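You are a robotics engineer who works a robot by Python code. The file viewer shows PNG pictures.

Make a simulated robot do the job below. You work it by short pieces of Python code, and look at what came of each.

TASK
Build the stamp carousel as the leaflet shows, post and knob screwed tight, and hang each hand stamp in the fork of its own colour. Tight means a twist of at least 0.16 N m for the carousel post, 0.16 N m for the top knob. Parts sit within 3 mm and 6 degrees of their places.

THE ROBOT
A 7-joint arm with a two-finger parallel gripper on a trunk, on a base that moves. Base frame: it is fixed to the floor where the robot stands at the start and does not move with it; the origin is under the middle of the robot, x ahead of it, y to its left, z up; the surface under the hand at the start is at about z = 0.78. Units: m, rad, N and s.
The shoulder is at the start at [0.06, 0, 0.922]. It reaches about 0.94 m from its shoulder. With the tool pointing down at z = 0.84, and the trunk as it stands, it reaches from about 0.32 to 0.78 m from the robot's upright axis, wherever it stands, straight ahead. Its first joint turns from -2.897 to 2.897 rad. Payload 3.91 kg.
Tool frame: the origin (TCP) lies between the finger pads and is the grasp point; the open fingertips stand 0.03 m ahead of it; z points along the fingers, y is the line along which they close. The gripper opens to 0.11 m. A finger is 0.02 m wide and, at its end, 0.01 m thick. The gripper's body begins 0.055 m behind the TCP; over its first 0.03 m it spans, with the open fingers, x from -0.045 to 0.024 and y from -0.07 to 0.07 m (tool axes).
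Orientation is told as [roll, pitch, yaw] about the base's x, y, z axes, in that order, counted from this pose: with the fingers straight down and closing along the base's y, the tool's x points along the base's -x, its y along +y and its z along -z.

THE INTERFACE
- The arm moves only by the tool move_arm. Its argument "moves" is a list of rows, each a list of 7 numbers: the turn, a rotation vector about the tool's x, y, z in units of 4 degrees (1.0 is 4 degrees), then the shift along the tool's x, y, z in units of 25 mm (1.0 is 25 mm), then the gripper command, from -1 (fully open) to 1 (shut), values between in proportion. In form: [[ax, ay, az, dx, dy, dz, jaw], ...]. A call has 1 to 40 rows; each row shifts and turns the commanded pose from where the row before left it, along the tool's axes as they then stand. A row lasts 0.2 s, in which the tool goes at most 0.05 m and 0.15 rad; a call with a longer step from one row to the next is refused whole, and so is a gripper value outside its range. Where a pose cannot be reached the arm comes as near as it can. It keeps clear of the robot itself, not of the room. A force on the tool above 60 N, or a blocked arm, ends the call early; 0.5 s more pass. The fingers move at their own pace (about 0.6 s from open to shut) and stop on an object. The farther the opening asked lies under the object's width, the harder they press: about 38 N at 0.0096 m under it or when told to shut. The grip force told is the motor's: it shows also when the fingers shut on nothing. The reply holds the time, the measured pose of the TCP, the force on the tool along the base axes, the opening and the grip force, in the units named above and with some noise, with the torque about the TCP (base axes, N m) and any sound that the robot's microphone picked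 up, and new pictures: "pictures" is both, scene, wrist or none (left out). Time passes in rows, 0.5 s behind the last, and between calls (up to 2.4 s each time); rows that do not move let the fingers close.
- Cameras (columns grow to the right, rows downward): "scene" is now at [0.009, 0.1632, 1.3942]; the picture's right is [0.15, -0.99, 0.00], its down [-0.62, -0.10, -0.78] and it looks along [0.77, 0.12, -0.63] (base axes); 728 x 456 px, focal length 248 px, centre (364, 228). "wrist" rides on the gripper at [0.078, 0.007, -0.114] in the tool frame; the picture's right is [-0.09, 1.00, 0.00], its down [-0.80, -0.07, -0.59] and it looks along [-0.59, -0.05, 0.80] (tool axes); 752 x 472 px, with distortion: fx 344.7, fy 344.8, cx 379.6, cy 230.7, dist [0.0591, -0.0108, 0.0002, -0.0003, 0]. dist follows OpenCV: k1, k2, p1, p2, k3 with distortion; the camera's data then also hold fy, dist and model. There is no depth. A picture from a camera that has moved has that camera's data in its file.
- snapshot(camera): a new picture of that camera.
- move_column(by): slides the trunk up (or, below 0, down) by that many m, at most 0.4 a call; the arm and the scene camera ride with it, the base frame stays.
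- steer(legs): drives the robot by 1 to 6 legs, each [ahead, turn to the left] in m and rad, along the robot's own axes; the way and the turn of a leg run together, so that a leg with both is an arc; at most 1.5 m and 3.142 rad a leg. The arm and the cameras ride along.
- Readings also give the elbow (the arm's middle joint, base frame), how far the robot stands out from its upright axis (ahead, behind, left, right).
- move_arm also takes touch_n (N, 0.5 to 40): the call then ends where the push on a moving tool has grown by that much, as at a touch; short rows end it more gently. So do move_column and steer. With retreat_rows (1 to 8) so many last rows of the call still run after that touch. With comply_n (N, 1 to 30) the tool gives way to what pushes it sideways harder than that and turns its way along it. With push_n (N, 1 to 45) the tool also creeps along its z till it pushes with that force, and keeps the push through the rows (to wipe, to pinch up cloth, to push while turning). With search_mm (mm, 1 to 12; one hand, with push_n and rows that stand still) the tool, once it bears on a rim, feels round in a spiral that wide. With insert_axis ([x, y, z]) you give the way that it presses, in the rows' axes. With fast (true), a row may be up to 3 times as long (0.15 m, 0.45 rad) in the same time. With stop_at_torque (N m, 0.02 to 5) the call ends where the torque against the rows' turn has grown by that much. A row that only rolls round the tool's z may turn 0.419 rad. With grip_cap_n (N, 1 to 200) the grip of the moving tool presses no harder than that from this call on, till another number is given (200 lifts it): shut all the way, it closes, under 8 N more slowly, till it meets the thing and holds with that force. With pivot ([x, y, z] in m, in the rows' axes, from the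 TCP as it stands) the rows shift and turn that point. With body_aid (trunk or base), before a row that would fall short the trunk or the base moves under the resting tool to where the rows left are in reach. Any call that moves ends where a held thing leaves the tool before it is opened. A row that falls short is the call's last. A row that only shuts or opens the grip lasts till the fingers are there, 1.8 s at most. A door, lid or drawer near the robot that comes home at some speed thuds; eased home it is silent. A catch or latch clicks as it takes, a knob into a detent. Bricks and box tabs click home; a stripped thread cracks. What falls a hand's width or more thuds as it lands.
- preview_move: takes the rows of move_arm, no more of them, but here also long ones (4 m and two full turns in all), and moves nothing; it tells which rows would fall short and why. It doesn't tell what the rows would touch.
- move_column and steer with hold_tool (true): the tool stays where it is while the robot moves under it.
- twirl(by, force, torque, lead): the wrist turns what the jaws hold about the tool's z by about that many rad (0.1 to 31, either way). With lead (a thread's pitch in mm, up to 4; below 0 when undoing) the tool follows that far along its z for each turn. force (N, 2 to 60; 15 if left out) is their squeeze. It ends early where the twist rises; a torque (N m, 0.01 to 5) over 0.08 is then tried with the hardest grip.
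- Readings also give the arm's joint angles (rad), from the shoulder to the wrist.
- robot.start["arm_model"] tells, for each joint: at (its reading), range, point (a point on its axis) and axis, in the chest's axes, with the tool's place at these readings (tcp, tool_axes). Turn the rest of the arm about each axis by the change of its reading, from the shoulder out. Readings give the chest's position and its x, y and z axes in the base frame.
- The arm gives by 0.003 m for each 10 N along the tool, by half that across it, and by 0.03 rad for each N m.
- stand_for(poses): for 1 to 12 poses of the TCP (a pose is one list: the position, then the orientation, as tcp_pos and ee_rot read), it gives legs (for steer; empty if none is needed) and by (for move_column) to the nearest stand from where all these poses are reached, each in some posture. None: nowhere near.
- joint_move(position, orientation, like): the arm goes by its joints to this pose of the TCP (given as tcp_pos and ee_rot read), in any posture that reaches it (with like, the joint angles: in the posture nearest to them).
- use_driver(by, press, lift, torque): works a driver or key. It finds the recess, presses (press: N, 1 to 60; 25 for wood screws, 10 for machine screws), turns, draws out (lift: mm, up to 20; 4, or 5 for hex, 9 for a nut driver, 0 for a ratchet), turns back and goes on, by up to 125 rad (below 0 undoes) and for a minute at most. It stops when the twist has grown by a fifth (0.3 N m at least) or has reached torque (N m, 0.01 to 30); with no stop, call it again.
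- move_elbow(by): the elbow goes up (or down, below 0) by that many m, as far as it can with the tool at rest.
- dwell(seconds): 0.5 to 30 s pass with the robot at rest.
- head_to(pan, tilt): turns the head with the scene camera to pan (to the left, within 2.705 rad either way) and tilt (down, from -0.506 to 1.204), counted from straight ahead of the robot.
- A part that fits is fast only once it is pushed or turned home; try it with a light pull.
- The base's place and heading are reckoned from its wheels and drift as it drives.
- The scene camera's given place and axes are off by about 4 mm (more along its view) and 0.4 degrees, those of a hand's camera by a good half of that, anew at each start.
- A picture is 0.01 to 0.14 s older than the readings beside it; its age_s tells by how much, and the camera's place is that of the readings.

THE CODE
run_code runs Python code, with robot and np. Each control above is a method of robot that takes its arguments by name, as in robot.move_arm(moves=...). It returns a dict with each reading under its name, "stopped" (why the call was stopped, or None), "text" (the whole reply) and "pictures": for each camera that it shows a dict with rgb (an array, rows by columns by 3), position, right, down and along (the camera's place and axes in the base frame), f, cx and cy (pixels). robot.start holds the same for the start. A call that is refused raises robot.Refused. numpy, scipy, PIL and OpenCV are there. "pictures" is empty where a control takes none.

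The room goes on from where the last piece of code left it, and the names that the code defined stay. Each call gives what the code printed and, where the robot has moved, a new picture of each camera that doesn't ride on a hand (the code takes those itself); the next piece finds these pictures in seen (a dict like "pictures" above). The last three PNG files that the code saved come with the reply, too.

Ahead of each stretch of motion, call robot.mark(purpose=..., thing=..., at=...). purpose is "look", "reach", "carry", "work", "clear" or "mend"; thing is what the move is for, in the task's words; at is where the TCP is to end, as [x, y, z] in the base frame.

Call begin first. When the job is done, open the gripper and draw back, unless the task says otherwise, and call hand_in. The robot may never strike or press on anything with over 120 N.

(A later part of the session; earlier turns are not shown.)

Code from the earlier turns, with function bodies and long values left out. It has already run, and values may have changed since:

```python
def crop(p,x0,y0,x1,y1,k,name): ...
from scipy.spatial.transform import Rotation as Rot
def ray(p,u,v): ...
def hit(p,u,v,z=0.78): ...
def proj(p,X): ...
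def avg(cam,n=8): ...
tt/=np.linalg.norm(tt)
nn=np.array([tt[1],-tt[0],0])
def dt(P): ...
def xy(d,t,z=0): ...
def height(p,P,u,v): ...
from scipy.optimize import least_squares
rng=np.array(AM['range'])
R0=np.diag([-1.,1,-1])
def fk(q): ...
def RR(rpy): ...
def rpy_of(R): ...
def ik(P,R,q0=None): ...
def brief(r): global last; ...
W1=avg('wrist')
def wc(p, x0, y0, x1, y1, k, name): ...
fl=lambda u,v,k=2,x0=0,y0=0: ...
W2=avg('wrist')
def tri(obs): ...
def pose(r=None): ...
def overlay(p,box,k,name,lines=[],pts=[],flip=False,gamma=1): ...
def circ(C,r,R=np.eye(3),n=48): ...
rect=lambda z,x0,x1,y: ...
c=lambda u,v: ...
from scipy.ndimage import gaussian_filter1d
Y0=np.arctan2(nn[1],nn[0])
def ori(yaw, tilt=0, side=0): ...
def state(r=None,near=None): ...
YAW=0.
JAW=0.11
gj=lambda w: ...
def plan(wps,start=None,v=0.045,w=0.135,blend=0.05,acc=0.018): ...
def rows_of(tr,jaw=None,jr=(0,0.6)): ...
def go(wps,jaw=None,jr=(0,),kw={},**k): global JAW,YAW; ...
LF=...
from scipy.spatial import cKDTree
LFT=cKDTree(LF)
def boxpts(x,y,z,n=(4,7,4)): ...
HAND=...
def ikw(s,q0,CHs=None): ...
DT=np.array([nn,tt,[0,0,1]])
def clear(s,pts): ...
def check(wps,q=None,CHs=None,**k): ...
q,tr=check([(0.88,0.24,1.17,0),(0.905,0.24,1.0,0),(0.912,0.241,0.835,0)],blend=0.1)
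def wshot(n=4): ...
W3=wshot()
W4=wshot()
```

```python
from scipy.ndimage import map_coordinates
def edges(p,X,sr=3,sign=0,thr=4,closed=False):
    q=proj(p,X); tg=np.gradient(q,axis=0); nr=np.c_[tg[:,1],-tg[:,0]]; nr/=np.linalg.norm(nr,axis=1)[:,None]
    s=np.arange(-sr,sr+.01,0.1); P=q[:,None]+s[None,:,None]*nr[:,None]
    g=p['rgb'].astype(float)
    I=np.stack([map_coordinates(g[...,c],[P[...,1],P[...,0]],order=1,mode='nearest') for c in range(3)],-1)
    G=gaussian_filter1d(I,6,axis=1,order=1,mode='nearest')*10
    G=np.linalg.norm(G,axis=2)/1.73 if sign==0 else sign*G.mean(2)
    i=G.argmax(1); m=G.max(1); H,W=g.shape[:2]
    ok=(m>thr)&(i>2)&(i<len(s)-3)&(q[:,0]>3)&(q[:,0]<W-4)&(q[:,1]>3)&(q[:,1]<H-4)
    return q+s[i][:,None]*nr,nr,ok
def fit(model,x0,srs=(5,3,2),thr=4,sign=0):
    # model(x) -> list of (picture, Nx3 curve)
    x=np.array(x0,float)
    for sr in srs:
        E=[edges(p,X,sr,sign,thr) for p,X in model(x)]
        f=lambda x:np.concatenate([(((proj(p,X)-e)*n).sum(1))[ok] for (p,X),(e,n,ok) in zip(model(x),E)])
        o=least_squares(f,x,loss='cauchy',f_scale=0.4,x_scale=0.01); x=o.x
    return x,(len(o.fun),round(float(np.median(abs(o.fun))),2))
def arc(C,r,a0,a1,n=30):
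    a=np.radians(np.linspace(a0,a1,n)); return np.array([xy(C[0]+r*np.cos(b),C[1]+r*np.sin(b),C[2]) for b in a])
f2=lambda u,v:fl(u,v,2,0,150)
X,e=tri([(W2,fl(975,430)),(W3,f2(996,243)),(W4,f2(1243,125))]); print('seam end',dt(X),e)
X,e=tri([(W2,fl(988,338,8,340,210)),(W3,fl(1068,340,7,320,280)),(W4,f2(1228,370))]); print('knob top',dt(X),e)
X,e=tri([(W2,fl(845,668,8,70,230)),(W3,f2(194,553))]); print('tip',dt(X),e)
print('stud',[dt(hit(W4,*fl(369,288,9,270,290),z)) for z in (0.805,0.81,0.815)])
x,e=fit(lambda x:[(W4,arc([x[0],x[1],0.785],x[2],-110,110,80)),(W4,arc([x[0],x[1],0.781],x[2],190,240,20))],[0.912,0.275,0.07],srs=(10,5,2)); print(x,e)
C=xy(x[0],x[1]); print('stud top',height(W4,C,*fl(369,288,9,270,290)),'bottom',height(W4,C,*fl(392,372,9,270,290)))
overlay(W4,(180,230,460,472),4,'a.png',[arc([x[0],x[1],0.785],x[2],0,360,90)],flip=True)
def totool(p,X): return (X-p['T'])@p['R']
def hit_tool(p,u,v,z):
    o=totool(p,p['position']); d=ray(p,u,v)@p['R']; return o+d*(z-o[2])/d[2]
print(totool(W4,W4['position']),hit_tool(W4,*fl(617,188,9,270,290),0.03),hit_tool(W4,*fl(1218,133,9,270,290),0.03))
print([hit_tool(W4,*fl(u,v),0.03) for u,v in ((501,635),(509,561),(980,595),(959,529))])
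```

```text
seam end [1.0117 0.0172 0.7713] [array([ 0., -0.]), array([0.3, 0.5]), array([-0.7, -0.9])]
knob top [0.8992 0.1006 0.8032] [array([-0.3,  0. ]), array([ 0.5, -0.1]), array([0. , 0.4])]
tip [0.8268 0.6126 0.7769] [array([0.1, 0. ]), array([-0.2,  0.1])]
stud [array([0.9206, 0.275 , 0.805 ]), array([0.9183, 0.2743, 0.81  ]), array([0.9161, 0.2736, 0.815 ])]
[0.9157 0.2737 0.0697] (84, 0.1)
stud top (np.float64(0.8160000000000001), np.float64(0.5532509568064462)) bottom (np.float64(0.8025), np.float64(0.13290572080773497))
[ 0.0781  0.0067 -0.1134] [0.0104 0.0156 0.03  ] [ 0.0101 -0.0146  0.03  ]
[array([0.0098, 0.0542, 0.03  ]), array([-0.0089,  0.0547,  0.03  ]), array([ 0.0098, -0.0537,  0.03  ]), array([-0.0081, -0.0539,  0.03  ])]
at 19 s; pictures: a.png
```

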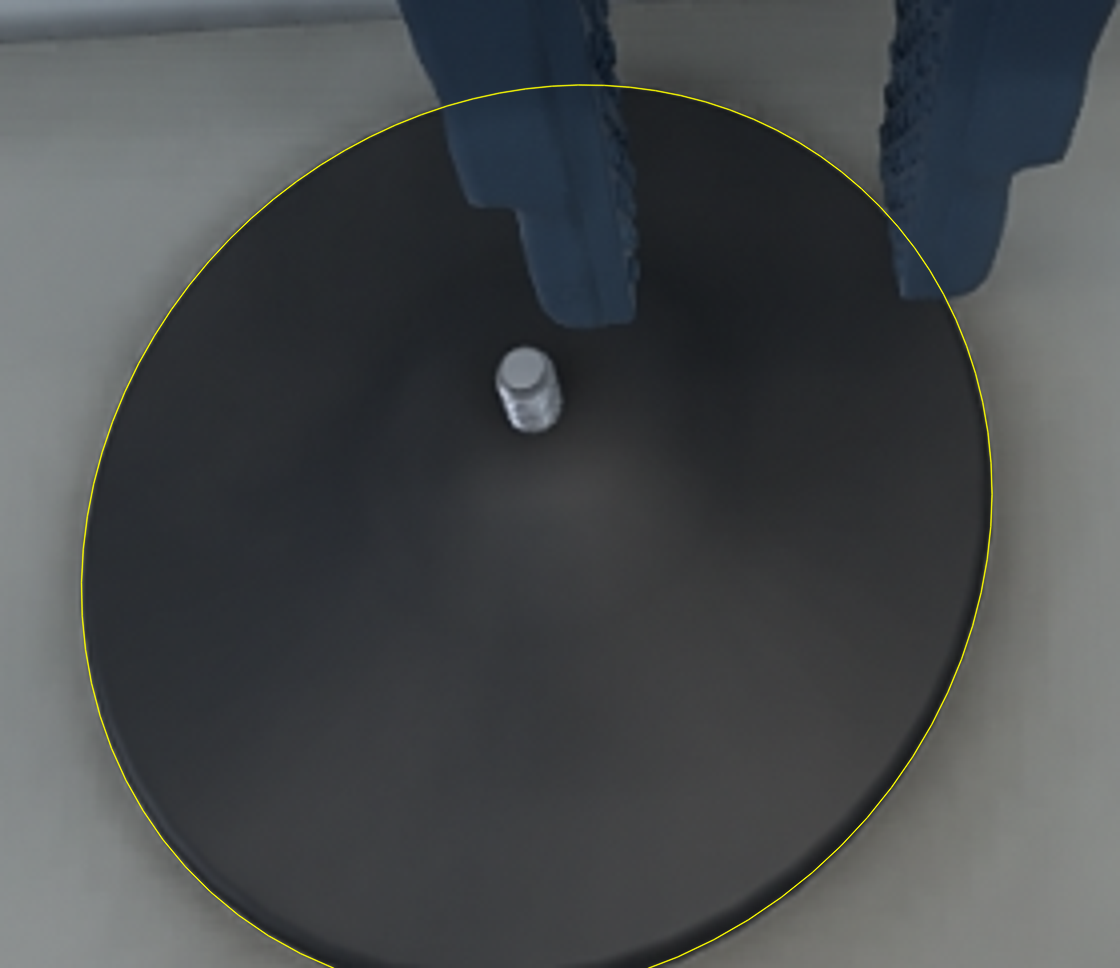

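```python
for z in (0.775,0.785):
    print([fit(lambda x:[(p,arc([x[0],x[1],z],x[2],-110,110,80))],x0,srs=(6,4,2)) for p,x0 in ((W2,[0.915,0.241,0.07]),(W3,[0.915,0.241,0.07]),(W4,[0.917,0.274,0.071]))])
robot.mark(purpose='reach',thing='carousel base',at=list(xy(0.916,0.274,0.833)))
go([(0.917,0.274,0.858,0)],acc=0.01)
W5=wshot(); wc(W5,300,270,460,350,9,'a.png')
```

```text
[(array([0.9221, 0.24  , 0.071 ]), (80, 0.1)), (array([0.9197, 0.24  , 0.071 ]), (79, 0.09)), (array([0.9196, 0.275 , 0.0728]), (67, 0.1))]
[(array([0.9154, 0.241 , 0.0697]), (80, 0.09)), (array([0.9157, 0.2405, 0.0696]), (79, 0.1)), (array([0.9158, 0.2738, 0.0696]), (67, 0.1))]
t 20.3 tcp [0.9563 0.0323 0.8589] rot [ 0.     0.    -0.257] F [1.3, 0.0, 0.3] T [0.0, 0.02, 0.0] w 0.03 ff 0.1 stop None
   q [0.19, 1.084, -0.065, 1.211, 0.075, 0.85, -0.251] base [0.325, 0.3327, -0.241] chest [0.325, 0.3331, 1.1226]
   rows 5 state [ 0.9166  0.2747  0.8589  0.0004 -0.      0.    ] err [-0.0004  0.0007  0.0009  0.0004 -0.      0.    ]
    ["joints allow a turn about the tool's z of: [3.665, -3.316]"]
at 20 s; pictures: scene, a.png
```

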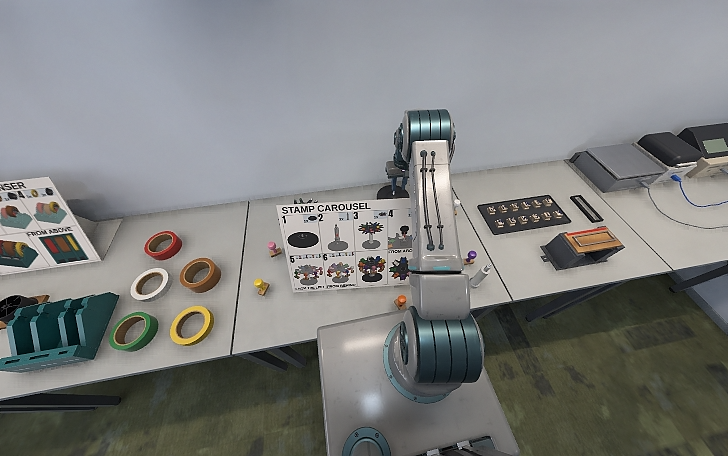

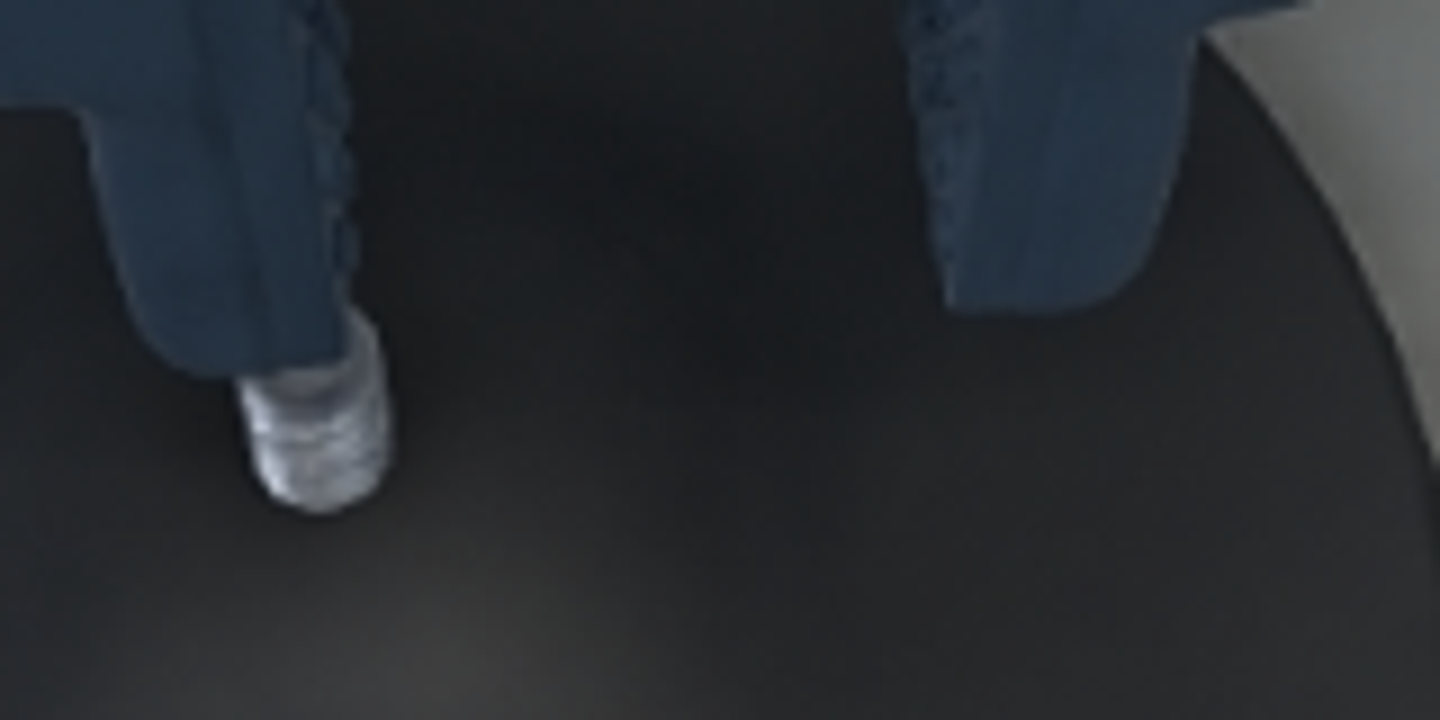

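```python
def fitbase(p,x0,a=(-110,110),srs=(10,5,2)):
    x,e=fit(lambda x:[(p,arc([x[0],x[1],0.785],0.0696,*a,90))],x0,srs=srs); print('base',x,e); return x
B=fitbase(W5,[0.916,0.292])
brief(robot.dwell(seconds=0.5))
W5=wshot(); B=fitbase(W5,B)
overlay(W5,(150,170,560,472),3,'a.png',[arc([*B,0.785],0.0696,0,360,90),arc([*B,0.815],0.004,0,360),arc([*B,0.802],0.004,0,360)],flip=True)
```

```text
base [0.9138 0.2938] (71, 0.28)
t 20.8 tcp [0.9566 0.0327 0.859 ] rot [ 0.     0.    -0.257] F [0.5, 0.8, -0.8] T [-0.01, -0.02, 0.02] w 0.03 ff 0.1 stop None
   q [0.19, 1.084, -0.065, 1.211, 0.075, 0.852, -0.251] base [0.325, 0.3327, -0.241] chest [0.325, 0.3331, 1.1226]
base [0.9151 0.2939] (71, 0.19)
at 21 s; pictures: scene, a.png
```

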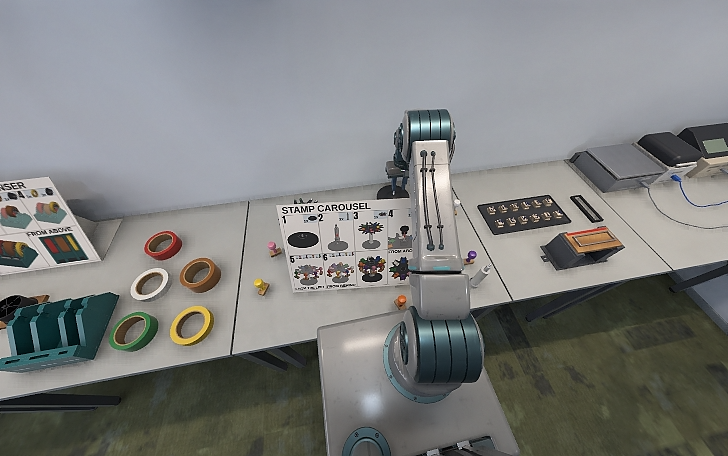

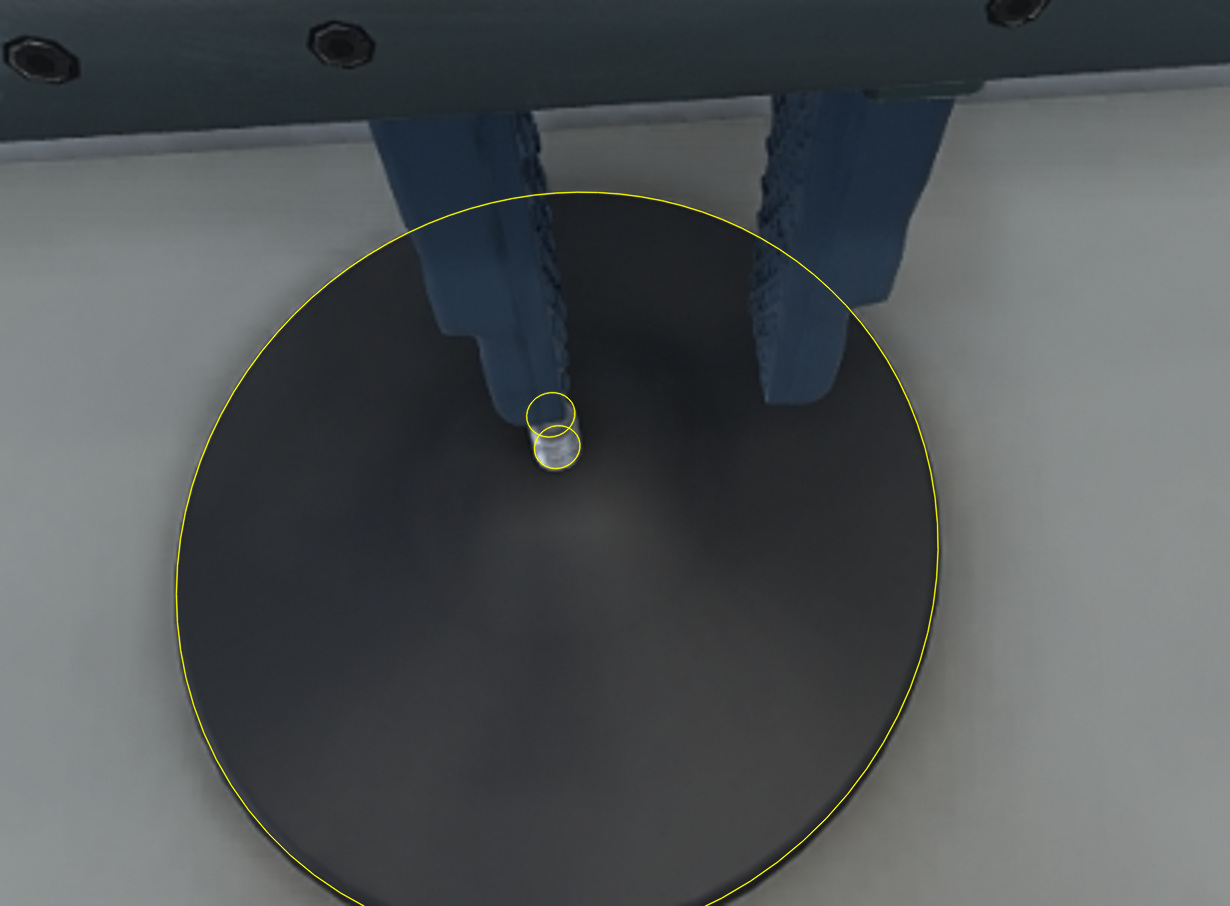

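```python
robot.mark(purpose='reach',thing='carousel base',at=list(xy(0.915,0.2937,0.8345)))
go([(0.9152,0.2937,0.853,0),(0.9152,0.2937,0.8350,0)],acc=0.006,blend=0.008)
W6=wshot(); wc(W6,300,250,460,350,7,'a.png')
B=fitbase(W6,B,a=(50,130))
def grip(w,**kw):
    global JAW
    JAW=w; return brief(robot.move_arm(moves=[[0,0,0,0,0,0,gj(w)]],**kw))
if abs(B[1]-state()[1])<0.003:
    grip(0); W6=wshot(); wc(W6,300,250,460,350,7,'b.png')
```

```text
t 22.0 tcp [0.9593 0.0518 0.8364] rot [ 0.     0.    -0.257] F [-0.4, -0.2, 0.8] T [0.01, 0.0, 0.0] w 0.03 ff 0.1 stop None
   q [0.161, 1.112, -0.063, 1.229, 0.077, 0.806, -0.225] base [0.325, 0.3327, -0.241] chest [0.325, 0.3332, 1.1227]
   rows 5 state [ 0.9145  0.2943  0.8364  0.0004 -0.      0.    ] err [-0.0007  0.0006  0.0014  0.0004 -0.      0.    ]
    ["joints allow a turn about the tool's z of: [3.665, -3.316]"]
base [0.9137 0.2931] (90, 0.1)
t 22.6 tcp [0.9589 0.0504 0.8358] rot [-0.002 -0.002 -0.257] F [-0.7, -1.7, 2.2] T [-0.02, 0.02, 0.03] w 0.0074 ff 38.1 stop None
   q [0.161, 1.112, -0.063, 1.229, 0.077, 0.803, -0.225] base [0.325, 0.3327, -0.241] chest [0.3248, 0.3332, 1.1227]
at 23 s; pictures: scene, a.png, b.png
```

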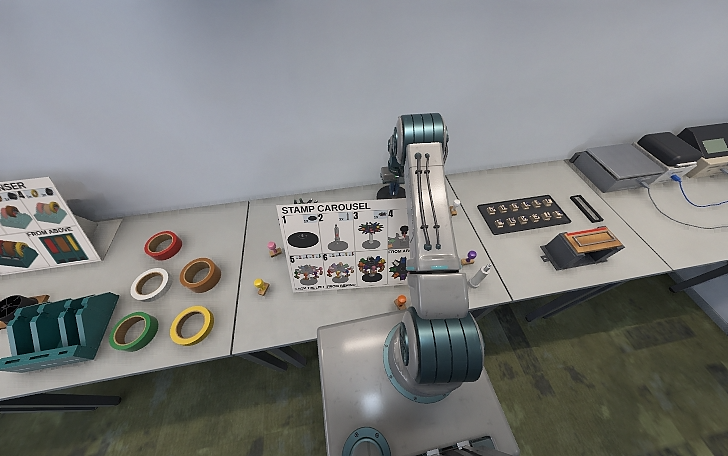

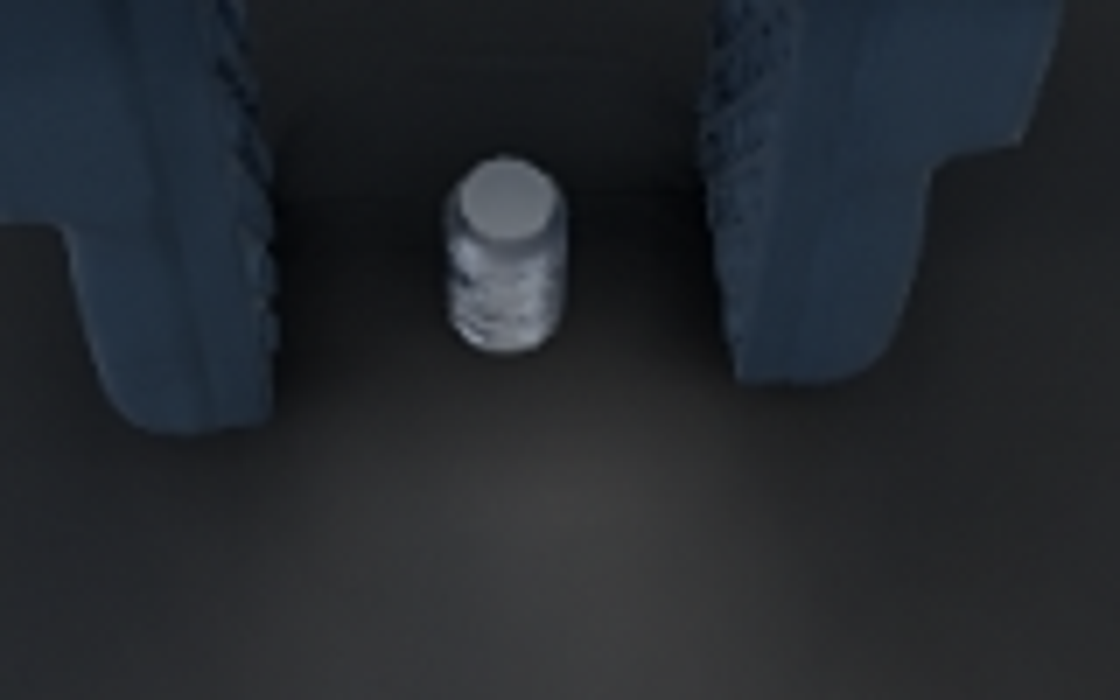

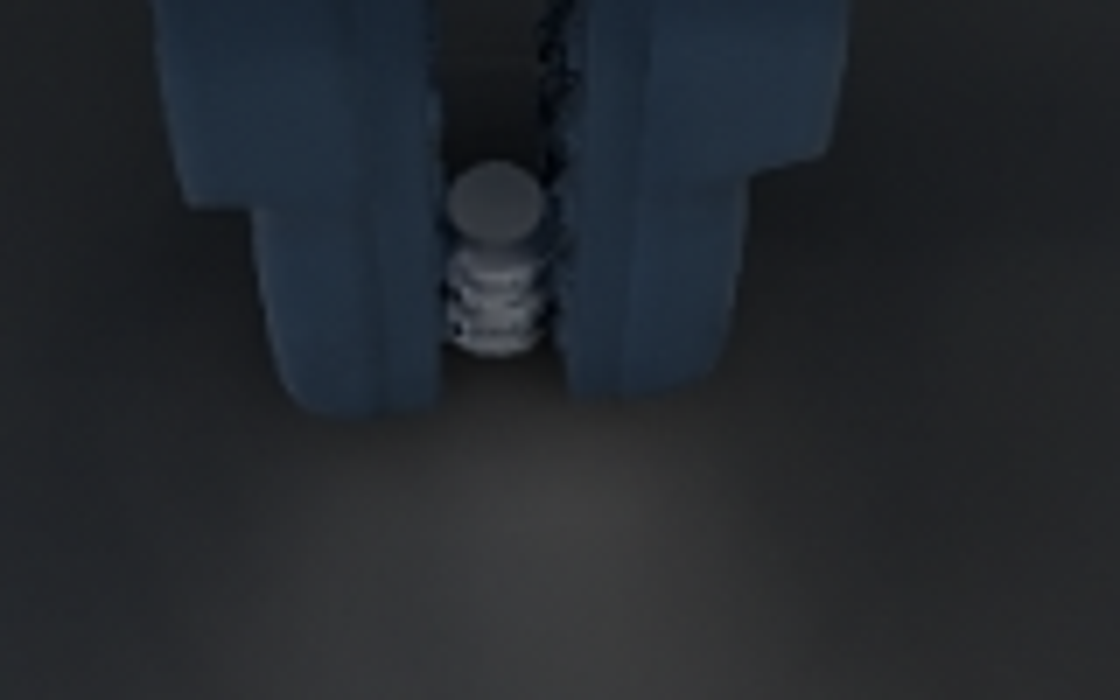

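```python
s=state()
wp=[(s[0],s[1],0.853,0),(0.845,0.41,0.853,0),(0.845,0.41,0.842,0)]
check(wp,v=0.025,acc=0.007,blend=0.012)
robot.mark(purpose='carry',thing='carousel base',at=list(xy(0.845,0.41,0.836)))
go(wp,v=0.025,acc=0.007,blend=0.012)
W7=wshot(); wc(W7,0,150,752,472,2,'a.png')
```

```text
n 10 min hand-leaflet, arm-leaflet, wall, -ikerr [ 0.0732  0.0854  0.0456 -0.    ] at [ 8 10  1 10] q end [ 0.01  0.94 -0.    1.61 -0.    0.59  0.01] q7 -0.18 0.01
t 25.7 tcp [0.9224 0.1814 0.8416] rot [-0.002  0.006 -0.257] F [-0.1, -0.1, -15.8] T [-0.01, -0.07, 0.02] w 0.0074 ff 37.7 stop None
   q [-0.035, 0.939, -0.065, 1.609, 0.093, 0.602, -0.063] base [0.325, 0.3327, -0.241] chest [0.3257, 0.3346, 1.1223]
   rows 10 state [ 0.8458  0.4103  0.8416  0.0004 -0.006  -0.002 ] err [ 0.0008  0.0003 -0.0004  0.0004 -0.006  -0.002 ]
    ["joints allow a turn about the tool's z of: [3.84, -3.84]"]
at 26 s; pictures: scene, a.png
```

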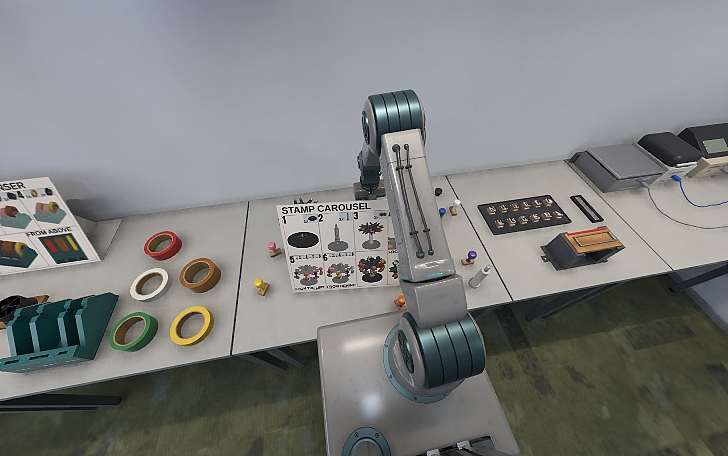

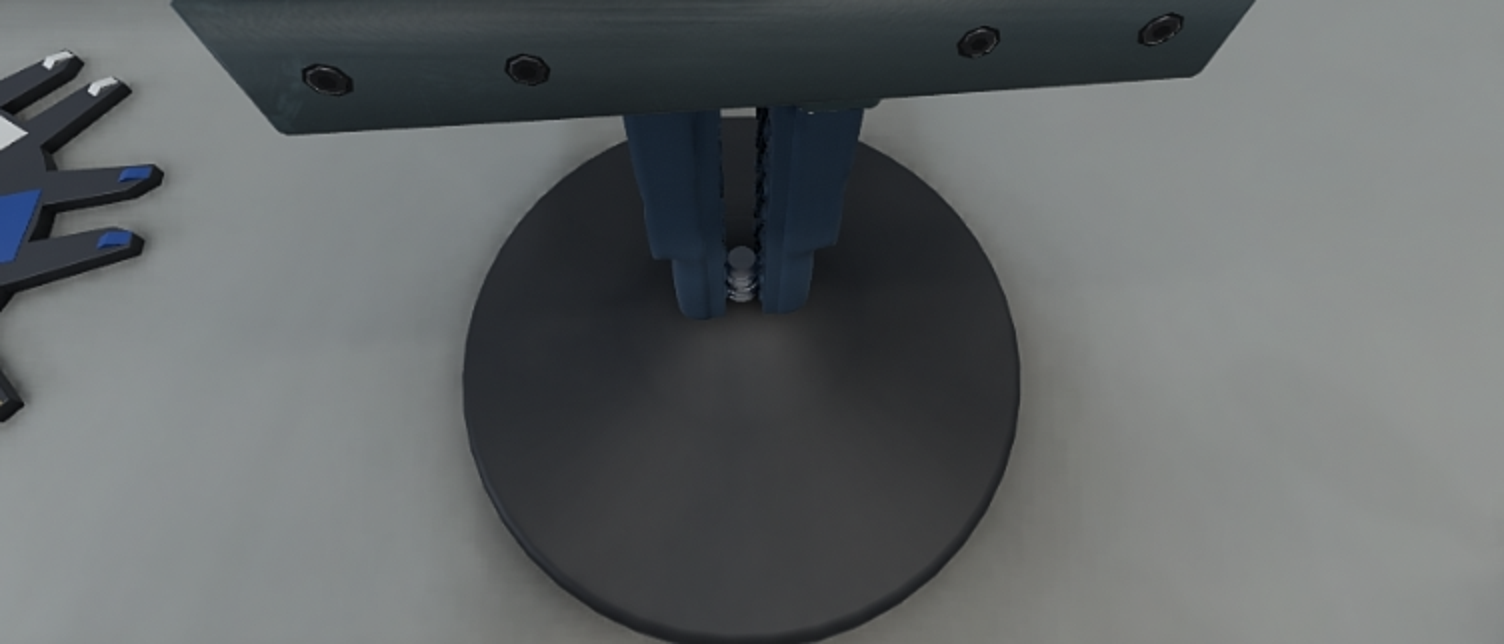

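```python
def dz(steps,**kw):
    return brief(robot.move_arm(moves=[[0,0,0,0,0,s/0.025,gj(JAW)] for s in steps],**kw))
r=dz([0.003,0.002,0.0015,0.001])
```

```text
t 26.9 tcp [0.921  0.1805 0.8364] rot [-0.001  0.005 -0.26 ] F [-2.7, 0.3, -10.6] T [-0.09, -0.13, -0.04] w 0.0074 ff 37.9 stop None
   q [-0.035, 0.949, -0.063, 1.613, 0.093, 0.588, -0.061] base [0.3249, 0.3327, -0.241] chest [0.3252, 0.3346, 1.1224]
at 27 s; pictures: scene
```

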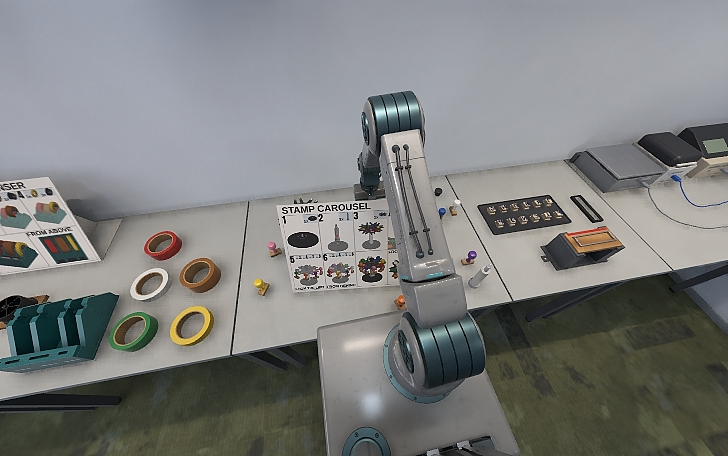

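```python
r=dz([0.002,0.0012])
robot.mark(purpose='clear',thing='carousel base',at=list(xy(0.845,0.41,0.87)))
grip(0.05)
W8=wshot(); B=fitbase(W8,[0.845,0.41],a=(50,130)); B=fitbase(W8,B,a=(-130,-50)); wc(W8,300,250,460,350,7,'a.png')
wp=[(0.85,0.41,0.93,0),(0.82,0.2,1.07,0),(0.62,0.125,1.07,0),(0.49,0.119,1.03,0)]
q,tr=check(wp,blend=[0.05,0.1,0.1])
print(robot.preview_move(moves=rows_of(tr))['text'])
q,tr=check(wp+[(0.49,0.119,0.885,0)],blend=[0.05,0.1,0.1,0.02])
print(robot.preview_move(moves=rows_of(tr))['text'])
```

```text
t 27.4 tcp [0.9209 0.1805 0.8364] rot [-0.001  0.005 -0.26 ] F [-3.7, 0.1, -4.1] T [-0.01, -0.06, 0.03] w 0.0074 ff 37.3 stop None
   q [-0.035, 0.951, -0.063, 1.609, 0.093, 0.59, -0.063] base [0.3249, 0.3327, -0.241] chest [0.3259, 0.3339, 1.1223]
t 29.1 tcp [0.9209 0.1801 0.8361] rot [-0.001  0.003 -0.26 ] F [0.3, 0.0, 0.4] T [0.01, 0.0, 0.0] w 0.0504 ff 0.0 stop None
   q [-0.033, 0.951, -0.063, 1.611, 0.093, 0.586, -0.063] base [0.325, 0.3327, -0.241] chest [0.326, 0.3339, 1.1221]
base [0.8453 0.4102] (81, 0.1)
base [0.8452 0.4107] (72, 0.1)
n 18 min hand-leaflet, arm-leaflet, wall, -ikerr [ 0.0556  0.0833  0.1118 -0.    ] at [4 0 3 2] q end [ 0.98  0.18 -0.    2.3  -0.    0.66 -0.96] q7 -0.96 0.01
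every row is in reach
n 21 min hand-leaflet, arm-leaflet, wall, -ikerr [ 0.0557  0.0833  0.1119 -0.    ] at [ 4  0  3 16] q end [ 0.98  0.57 -0.    2.35  0.    0.23 -0.96] q7 -0.96 0.01
every row is in reach
at 29 s; pictures: scene, a.png
```

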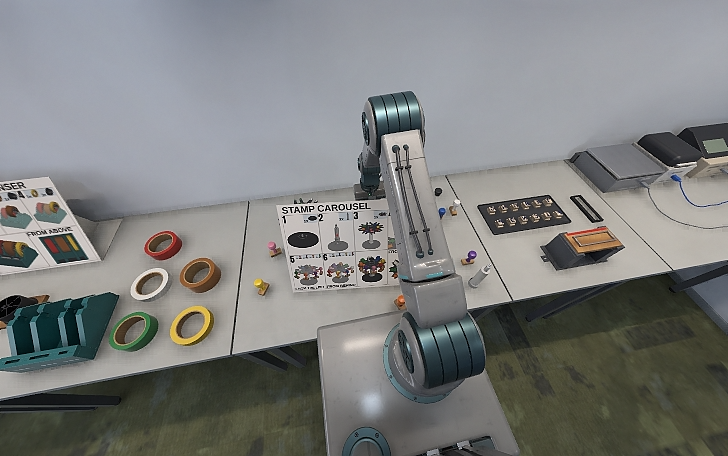

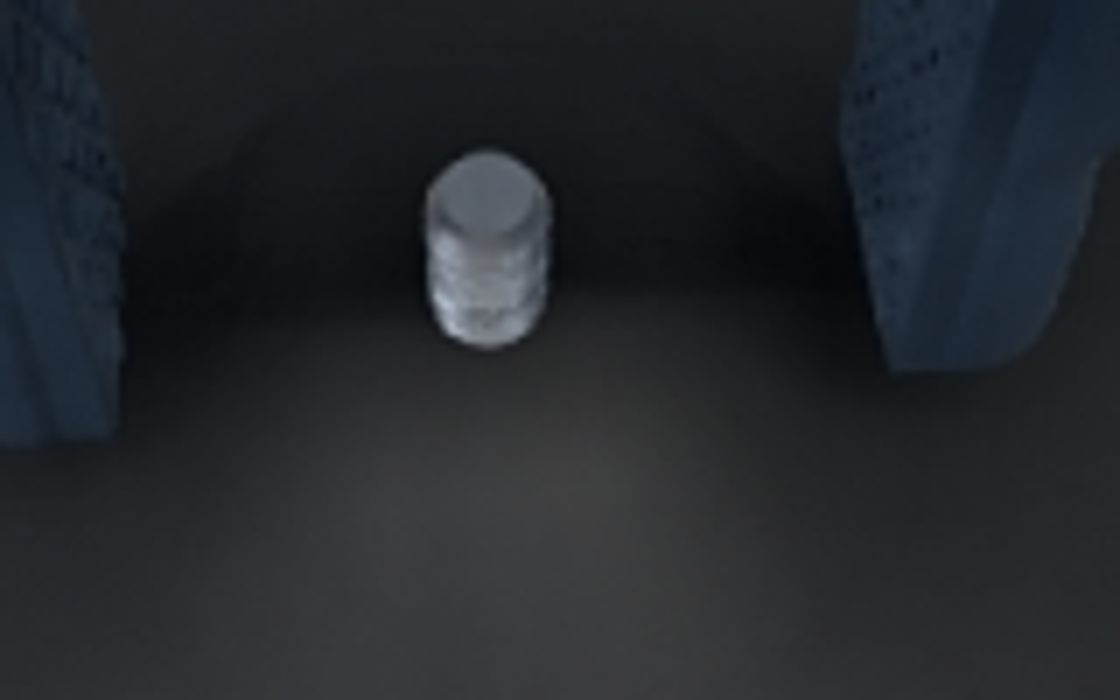

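```python
STUD=np.array([0.8452,0.4104])
wp=[(0.85,0.41,0.92,0),(0.835,0.18,1.04,0),(0.62,0.12,1.05,0),(0.49,0.119,1.0,0)]
q,tr=check(wp,blend=[0.05,0.1,0.1])
robot.mark(purpose='reach',thing='carousel post',at=list(xy(0.49,0.119,0.885)))
go(wp,jaw=0.06,blend=[0.05,0.1,0.1])
```

```text
n 18 min hand-leaflet, arm-leaflet, wall, -ikerr [ 0.0578  0.0833  0.1113 -0.    ] at [ 3  0  3 18] q end [ 0.98  0.25 -0.    2.33 -0.    0.56 -0.96] q7 -0.96 0.01
t 33.1 tcp [ 0.5065 -0.0117  0.9941] rot [-0.001  0.003 -0.26 ] F [-0.4, -0.4, 0.7] T [-0.03, -0.01, -0.02] w 0.0598 ff 0.0 stop None
   q [0.815, 0.274, -0.176, 2.323, 0.087, 0.552, -1.04] base [0.325, 0.3327, -0.241] chest [0.3259, 0.3337, 1.1221]
   rows 18 state [ 0.4928  0.1176  0.9941 -0.0026 -0.003  -0.001 ] err [ 0.0028 -0.0014 -0.0059 -0.0026 -0.003  -0.001 ]
    ["joints allow a turn about the tool's z of: [5.061, -3.142]"]
at 33 s; pictures: scene
```

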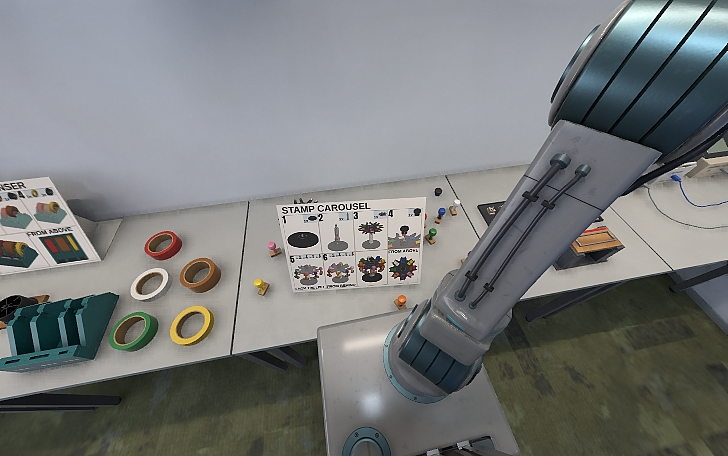

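```python
Rc=np.array([W8['right'],W8['down'],W8['along']]).T
cams=[W3,W4,W5,W6,W7,W8]
RTC=Rot.from_matrix([p['R'].T@np.array([p['right'],p['down'],p['along']]).T for p in cams]).mean().as_matrix()
PTC=np.mean([totool(p,p['position']) for p in cams],0); print(np.array([totool(p,p['position']) for p in cams]),PTC)
def wshot(n=4):
    robot.snapshot(camera='wrist'); p=avg('wrist',n)
    R=Rot.from_matrix(np.array([p['right'],p['down'],p['along']]).T@RTC.T).as_matrix()
    p['R']=R; p['T']=p['position']-R@PTC; p['w']=last['width']; return p
W9=wshot(); print(dt(W9['T']),state()); wc(W9,0,150,752,472,2,'a.png'); wc(W9,320,310,440,450,8,'b.png')
```

```text
[[ 0.0788  0.0057 -0.1117]
 [ 0.0781  0.0067 -0.1134]
 [ 0.0782  0.0065 -0.1148]
 [ 0.0766  0.0064 -0.1137]
 [ 0.0784  0.0072 -0.114 ]
 [ 0.0778  0.0069 -0.1132]] [ 0.078   0.0066 -0.1135]
[0.4928 0.1186 0.9929] [ 0.4928  0.1176  0.9941 -0.0026 -0.003  -0.001 ]
at 33 s; pictures: a.png, b.png
```

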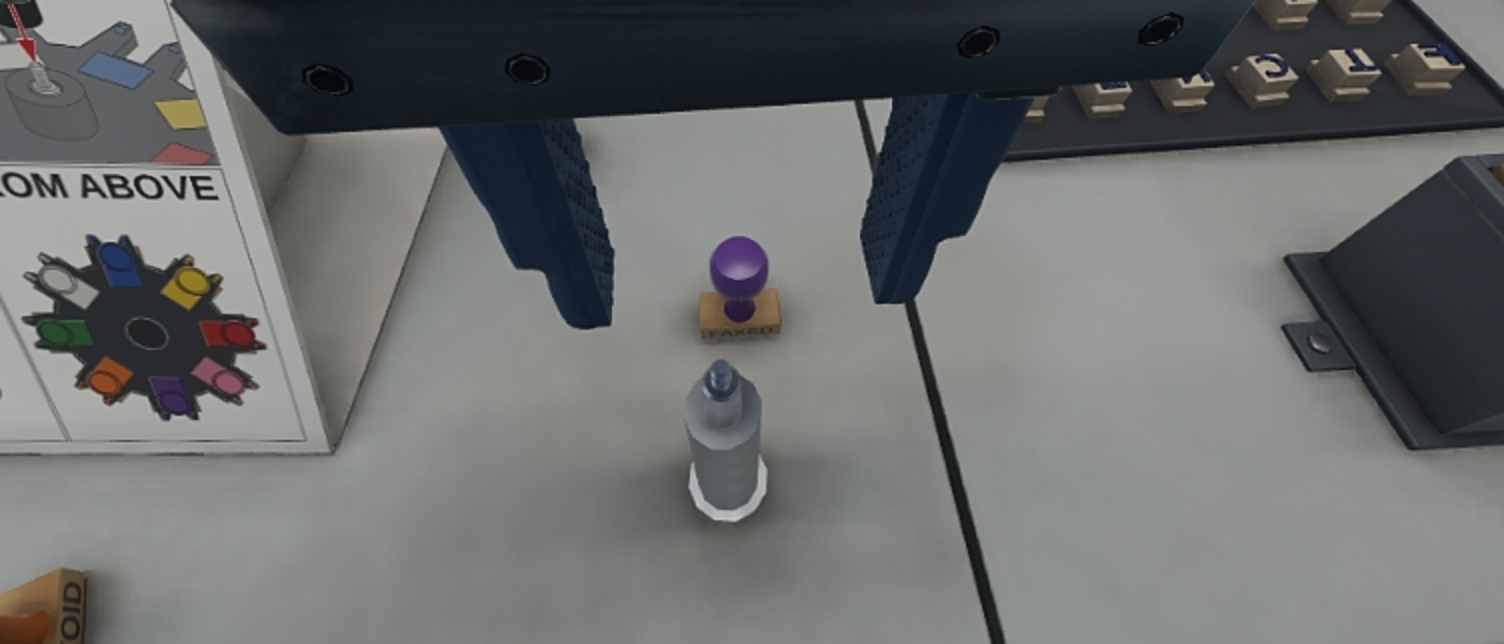

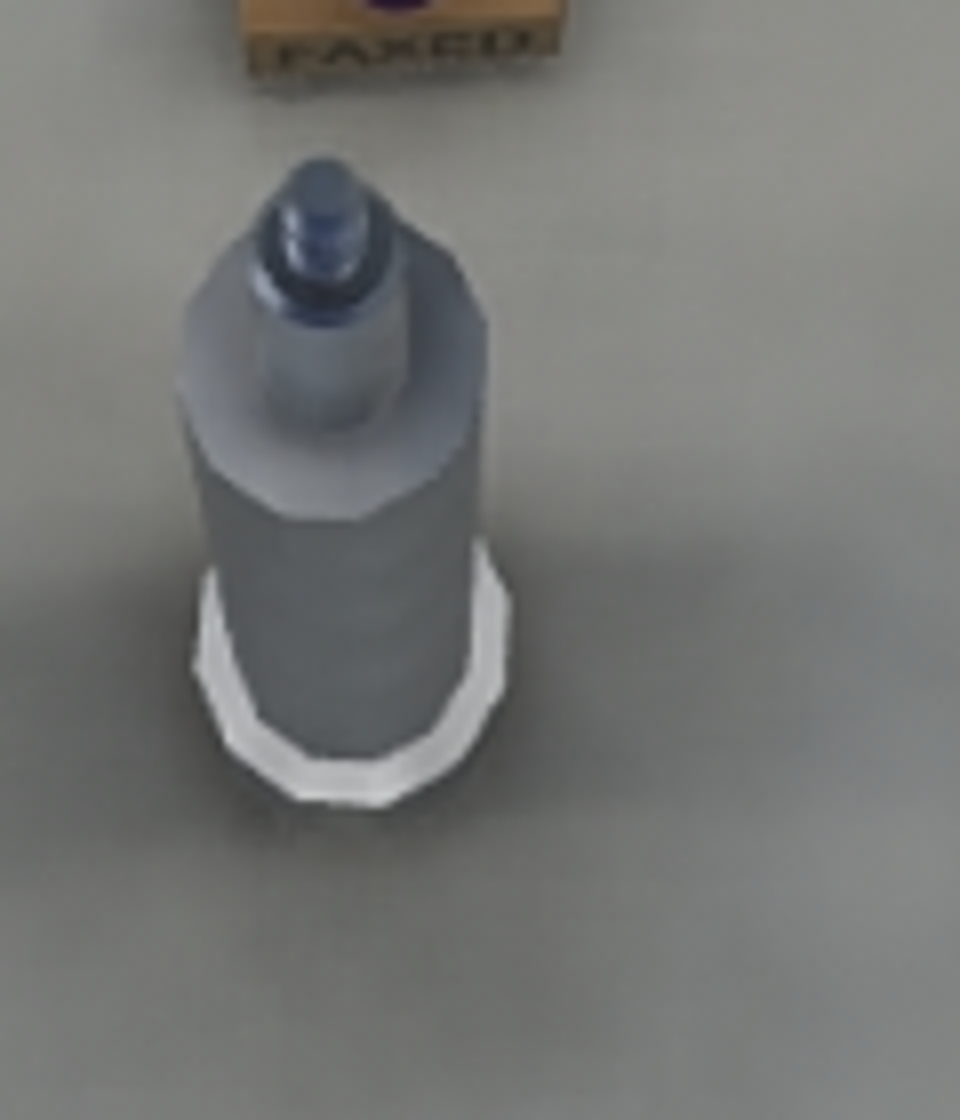

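```python
print(np.array([robot.snapshot(camera='wrist')['pictures']['wrist']['position'] for i in range(4)]))
c=lambda u,v:fl(u,v,8,320,310); c1=lambda u,v:fl(u,v,5,380,190)
X,e=tri([(W9,c(322,187)),(W1,c1(707,1100))]); print('top',dt(X),e)
X,e=tri([(W9,c(333,362)),(W1,c1(662,1132))]); print('shoulder',dt(X),e)
def cfit(Q):
    Q=np.array(Q)[:,:2]; s=least_squares(lambda x:np.linalg.norm(Q-x[:2],axis=1)-x[2],[*Q.mean(0),0.01]); E=Q-s.x[:2]
    return s.x,np.degrees(np.arctan2(E[:,1],E[:,0])).round(1)
for z in (0.885,0.89,0.895): print(z,cfit([dt(hit(W9,*c(*v),z)) for v in [(178,390),(215,470),(290,518),(367,520),(440,478),(486,402),(488,322),(452,252),(185,315)]]))
for z in (0.79,0.795): print(z,cfit([dt(hit(W9,*c(*v),z)) for v in [(194,662),(228,745),(297,802),(386,807),(460,765),(507,688),(511,602)]]),cfit([dt(hit(W9,*c(*v),z)) for v in [(258,716),(312,757),(378,760),(436,728),(472,670),(232,650)]])[0])
wc(W9,330,255,410,330,12,'a.png'); wc(W9,0,150,140,375,5,'b.png')
```

```text
[[0.4332 0.0155 1.1065]
 [0.4332 0.0155 1.1065]
 [0.4332 0.0155 1.1065]
 [0.4332 0.0155 1.1065]]
top [0.4882 0.1258 0.9173] [array([ 0.8, -1.8]), array([-0.3,  1. ])]
shoulder [0.4871 0.1256 0.8847] [array([ 0.3, -0.8]), array([-0.1,  0.5])]
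0.885 (array([0.4879, 0.1253, 0.0126]), array([  96.6,  128.4,  160.2, -172.7, -143.2, -111.5,  -82.5,  -53.3,
         69.3]))
0.89 (array([0.4862, 0.1253, 0.0123]), array([  96.6,  128.4,  160.2, -172.7, -143.2, -111.5,  -82.5,  -53.3,
         69.3]))
0.895 (array([0.4846, 0.1253, 0.012 ]), array([  96.6,  128.4,  160.2, -172.7, -143.2, -111.5,  -82.5,  -53.3,
         69.3]))
0.79 (array([0.4899, 0.1253, 0.0172]), array([  94.8,  125. ,  155.8, -173.2, -144.1, -114. ,  -85.3])) [0.4904 0.1252 0.0133]
0.795 (array([0.4887, 0.1253, 0.0169]), array([  94.8,  125. ,  155.8, -173.2, -144.1, -114. ,  -85.3])) [0.4892 0.1252 0.0131]
at 33 s; pictures: a.png, b.png
```

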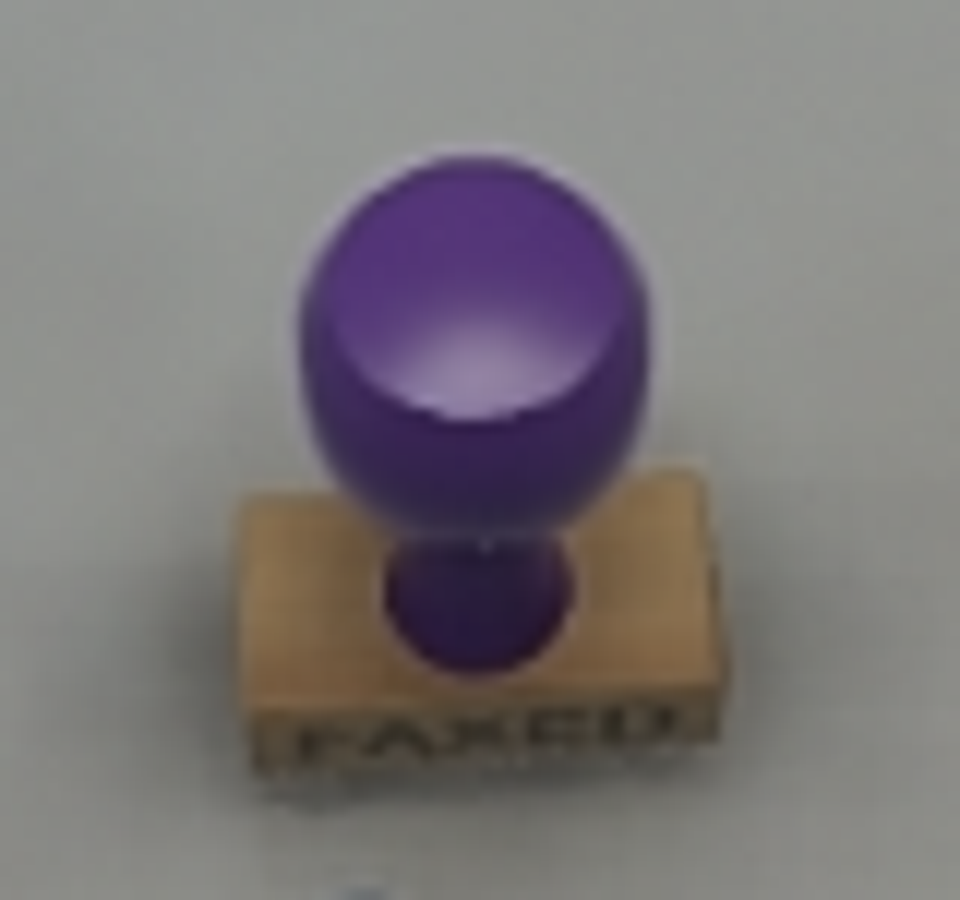

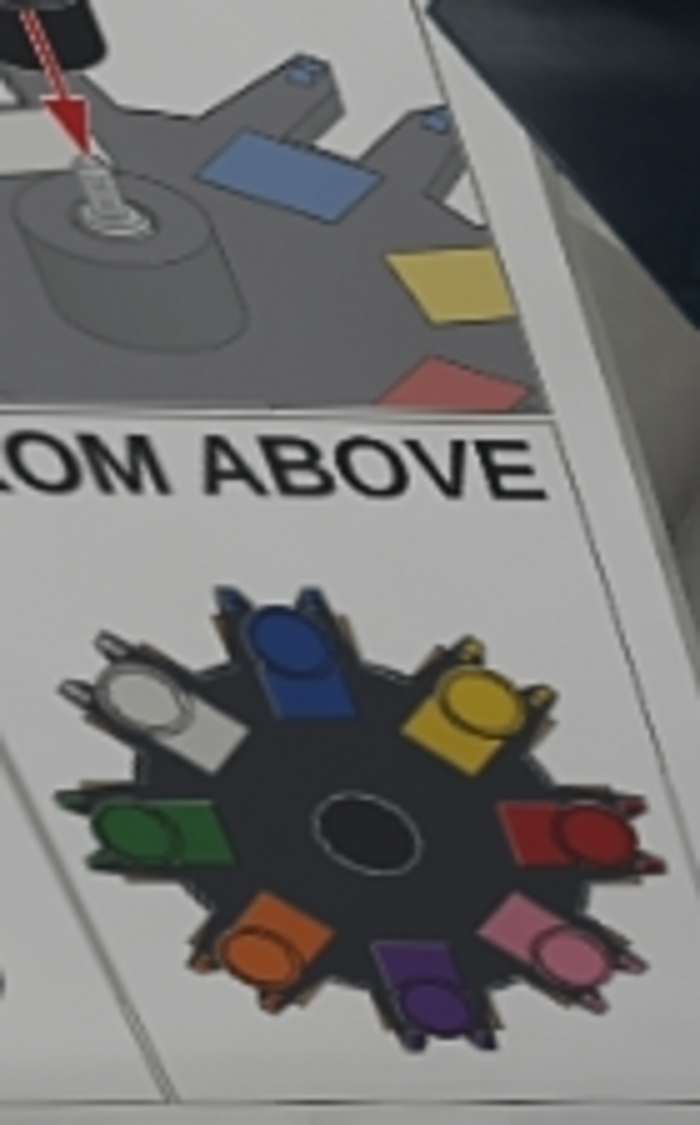

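```python
def campose():
    p=robot.snapshot(camera='wrist')['pictures']['wrist']
    R=Rot.from_matrix(np.array([p['right'],p['down'],p['along']]).T@RTC.T).as_matrix()
    return p['position']-R@PTC,R
PTC=np.array([0.078,0.0069,-0.1138])
def state(near=None):
    T,R=campose(); ro,pi,ya=rpy_of(R); ya-=Y0
    near=YAW if near is None else near
    ya+=2*np.pi*np.round((near-ya)/2/np.pi)
    return np.r_[dt(T),ya,-pi,ro]
robot.mark(purpose='reach',thing='carousel post',at=list(xy(0.4895,0.125,0.882)))
go([(0.4895,0.125,0.965,0.25),(0.4895,0.125,0.915,0.375)],acc=0.008,blend=0.02)
```

```text
t 35.0 tcp [ 0.5048 -0.0042  0.9161] rot [0.004 0.    0.121] F [0.8, 1.1, 0.2] T [0.01, -0.02, -0.01] w 0.0598 ff 0.1 stop None
   q [0.937, 0.468, -0.04, 2.375, 0.065, 0.302, -1.398] base [0.325, 0.3327, -0.241] chest [0.326, 0.3338, 1.1221]
   rows 8 state [0.4883 0.1269 0.9157 0.3813 0.0007 0.0013] err [-0.0012  0.0019  0.0007  0.0063  0.0007  0.0013]
    ["joints allow a turn about the tool's z of: [5.585, -2.793]"]
at 35 s; pictures: scene
```

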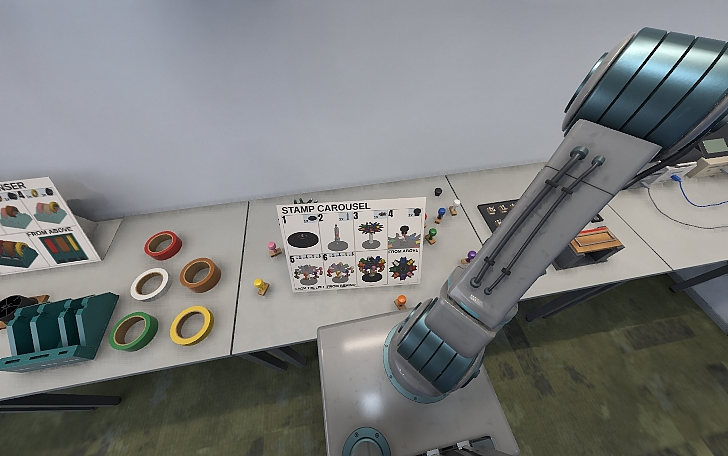

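```python
W10=wshot(); print(state())
def poly(C,r,ph,a0,a1,N=12,n=60):
    a=np.radians(np.linspace(a0,a1,n)); rr=r*np.cos(np.pi/N)/np.cos((a-ph)%(2*np.pi/N)-np.pi/N)
    return np.array([xy(C[0]+q*np.cos(b),C[1]+q*np.sin(b),C[2]) for q,b in zip(rr,a)])
def mpost(x):
    o=[]
    for p,y in ((W9,0),(W10,21)):
        o+=[(p,poly([x[0],x[1],x[2]],x[3],x[4],y+60,y+300)),(p,poly([x[0],x[1],x[5]],x[3],x[4],y+110,y+250)),(p,poly([x[0],x[1],x[5]],x[6],x[4],y+80,y+280))]
    return o
x,e=fit(mpost,[0.489,0.1253,0.88,0.013,np.radians(96.5),0.796,0.0169],srs=(4,3,2,2),thr=2); print(x,e); POST=x
overlay(W10,(310,250,440,420),7,'a.png',[X for p,X in mpost(x)[3:]],flip=True)
```

```text
[0.4883 0.1269 0.9157 0.3813 0.0007 0.0013]
[0.4885 0.1256 0.8823 0.0127 1.6846 0.7943 0.0167] (349, 0.29)
at 35 s; pictures: a.png
```

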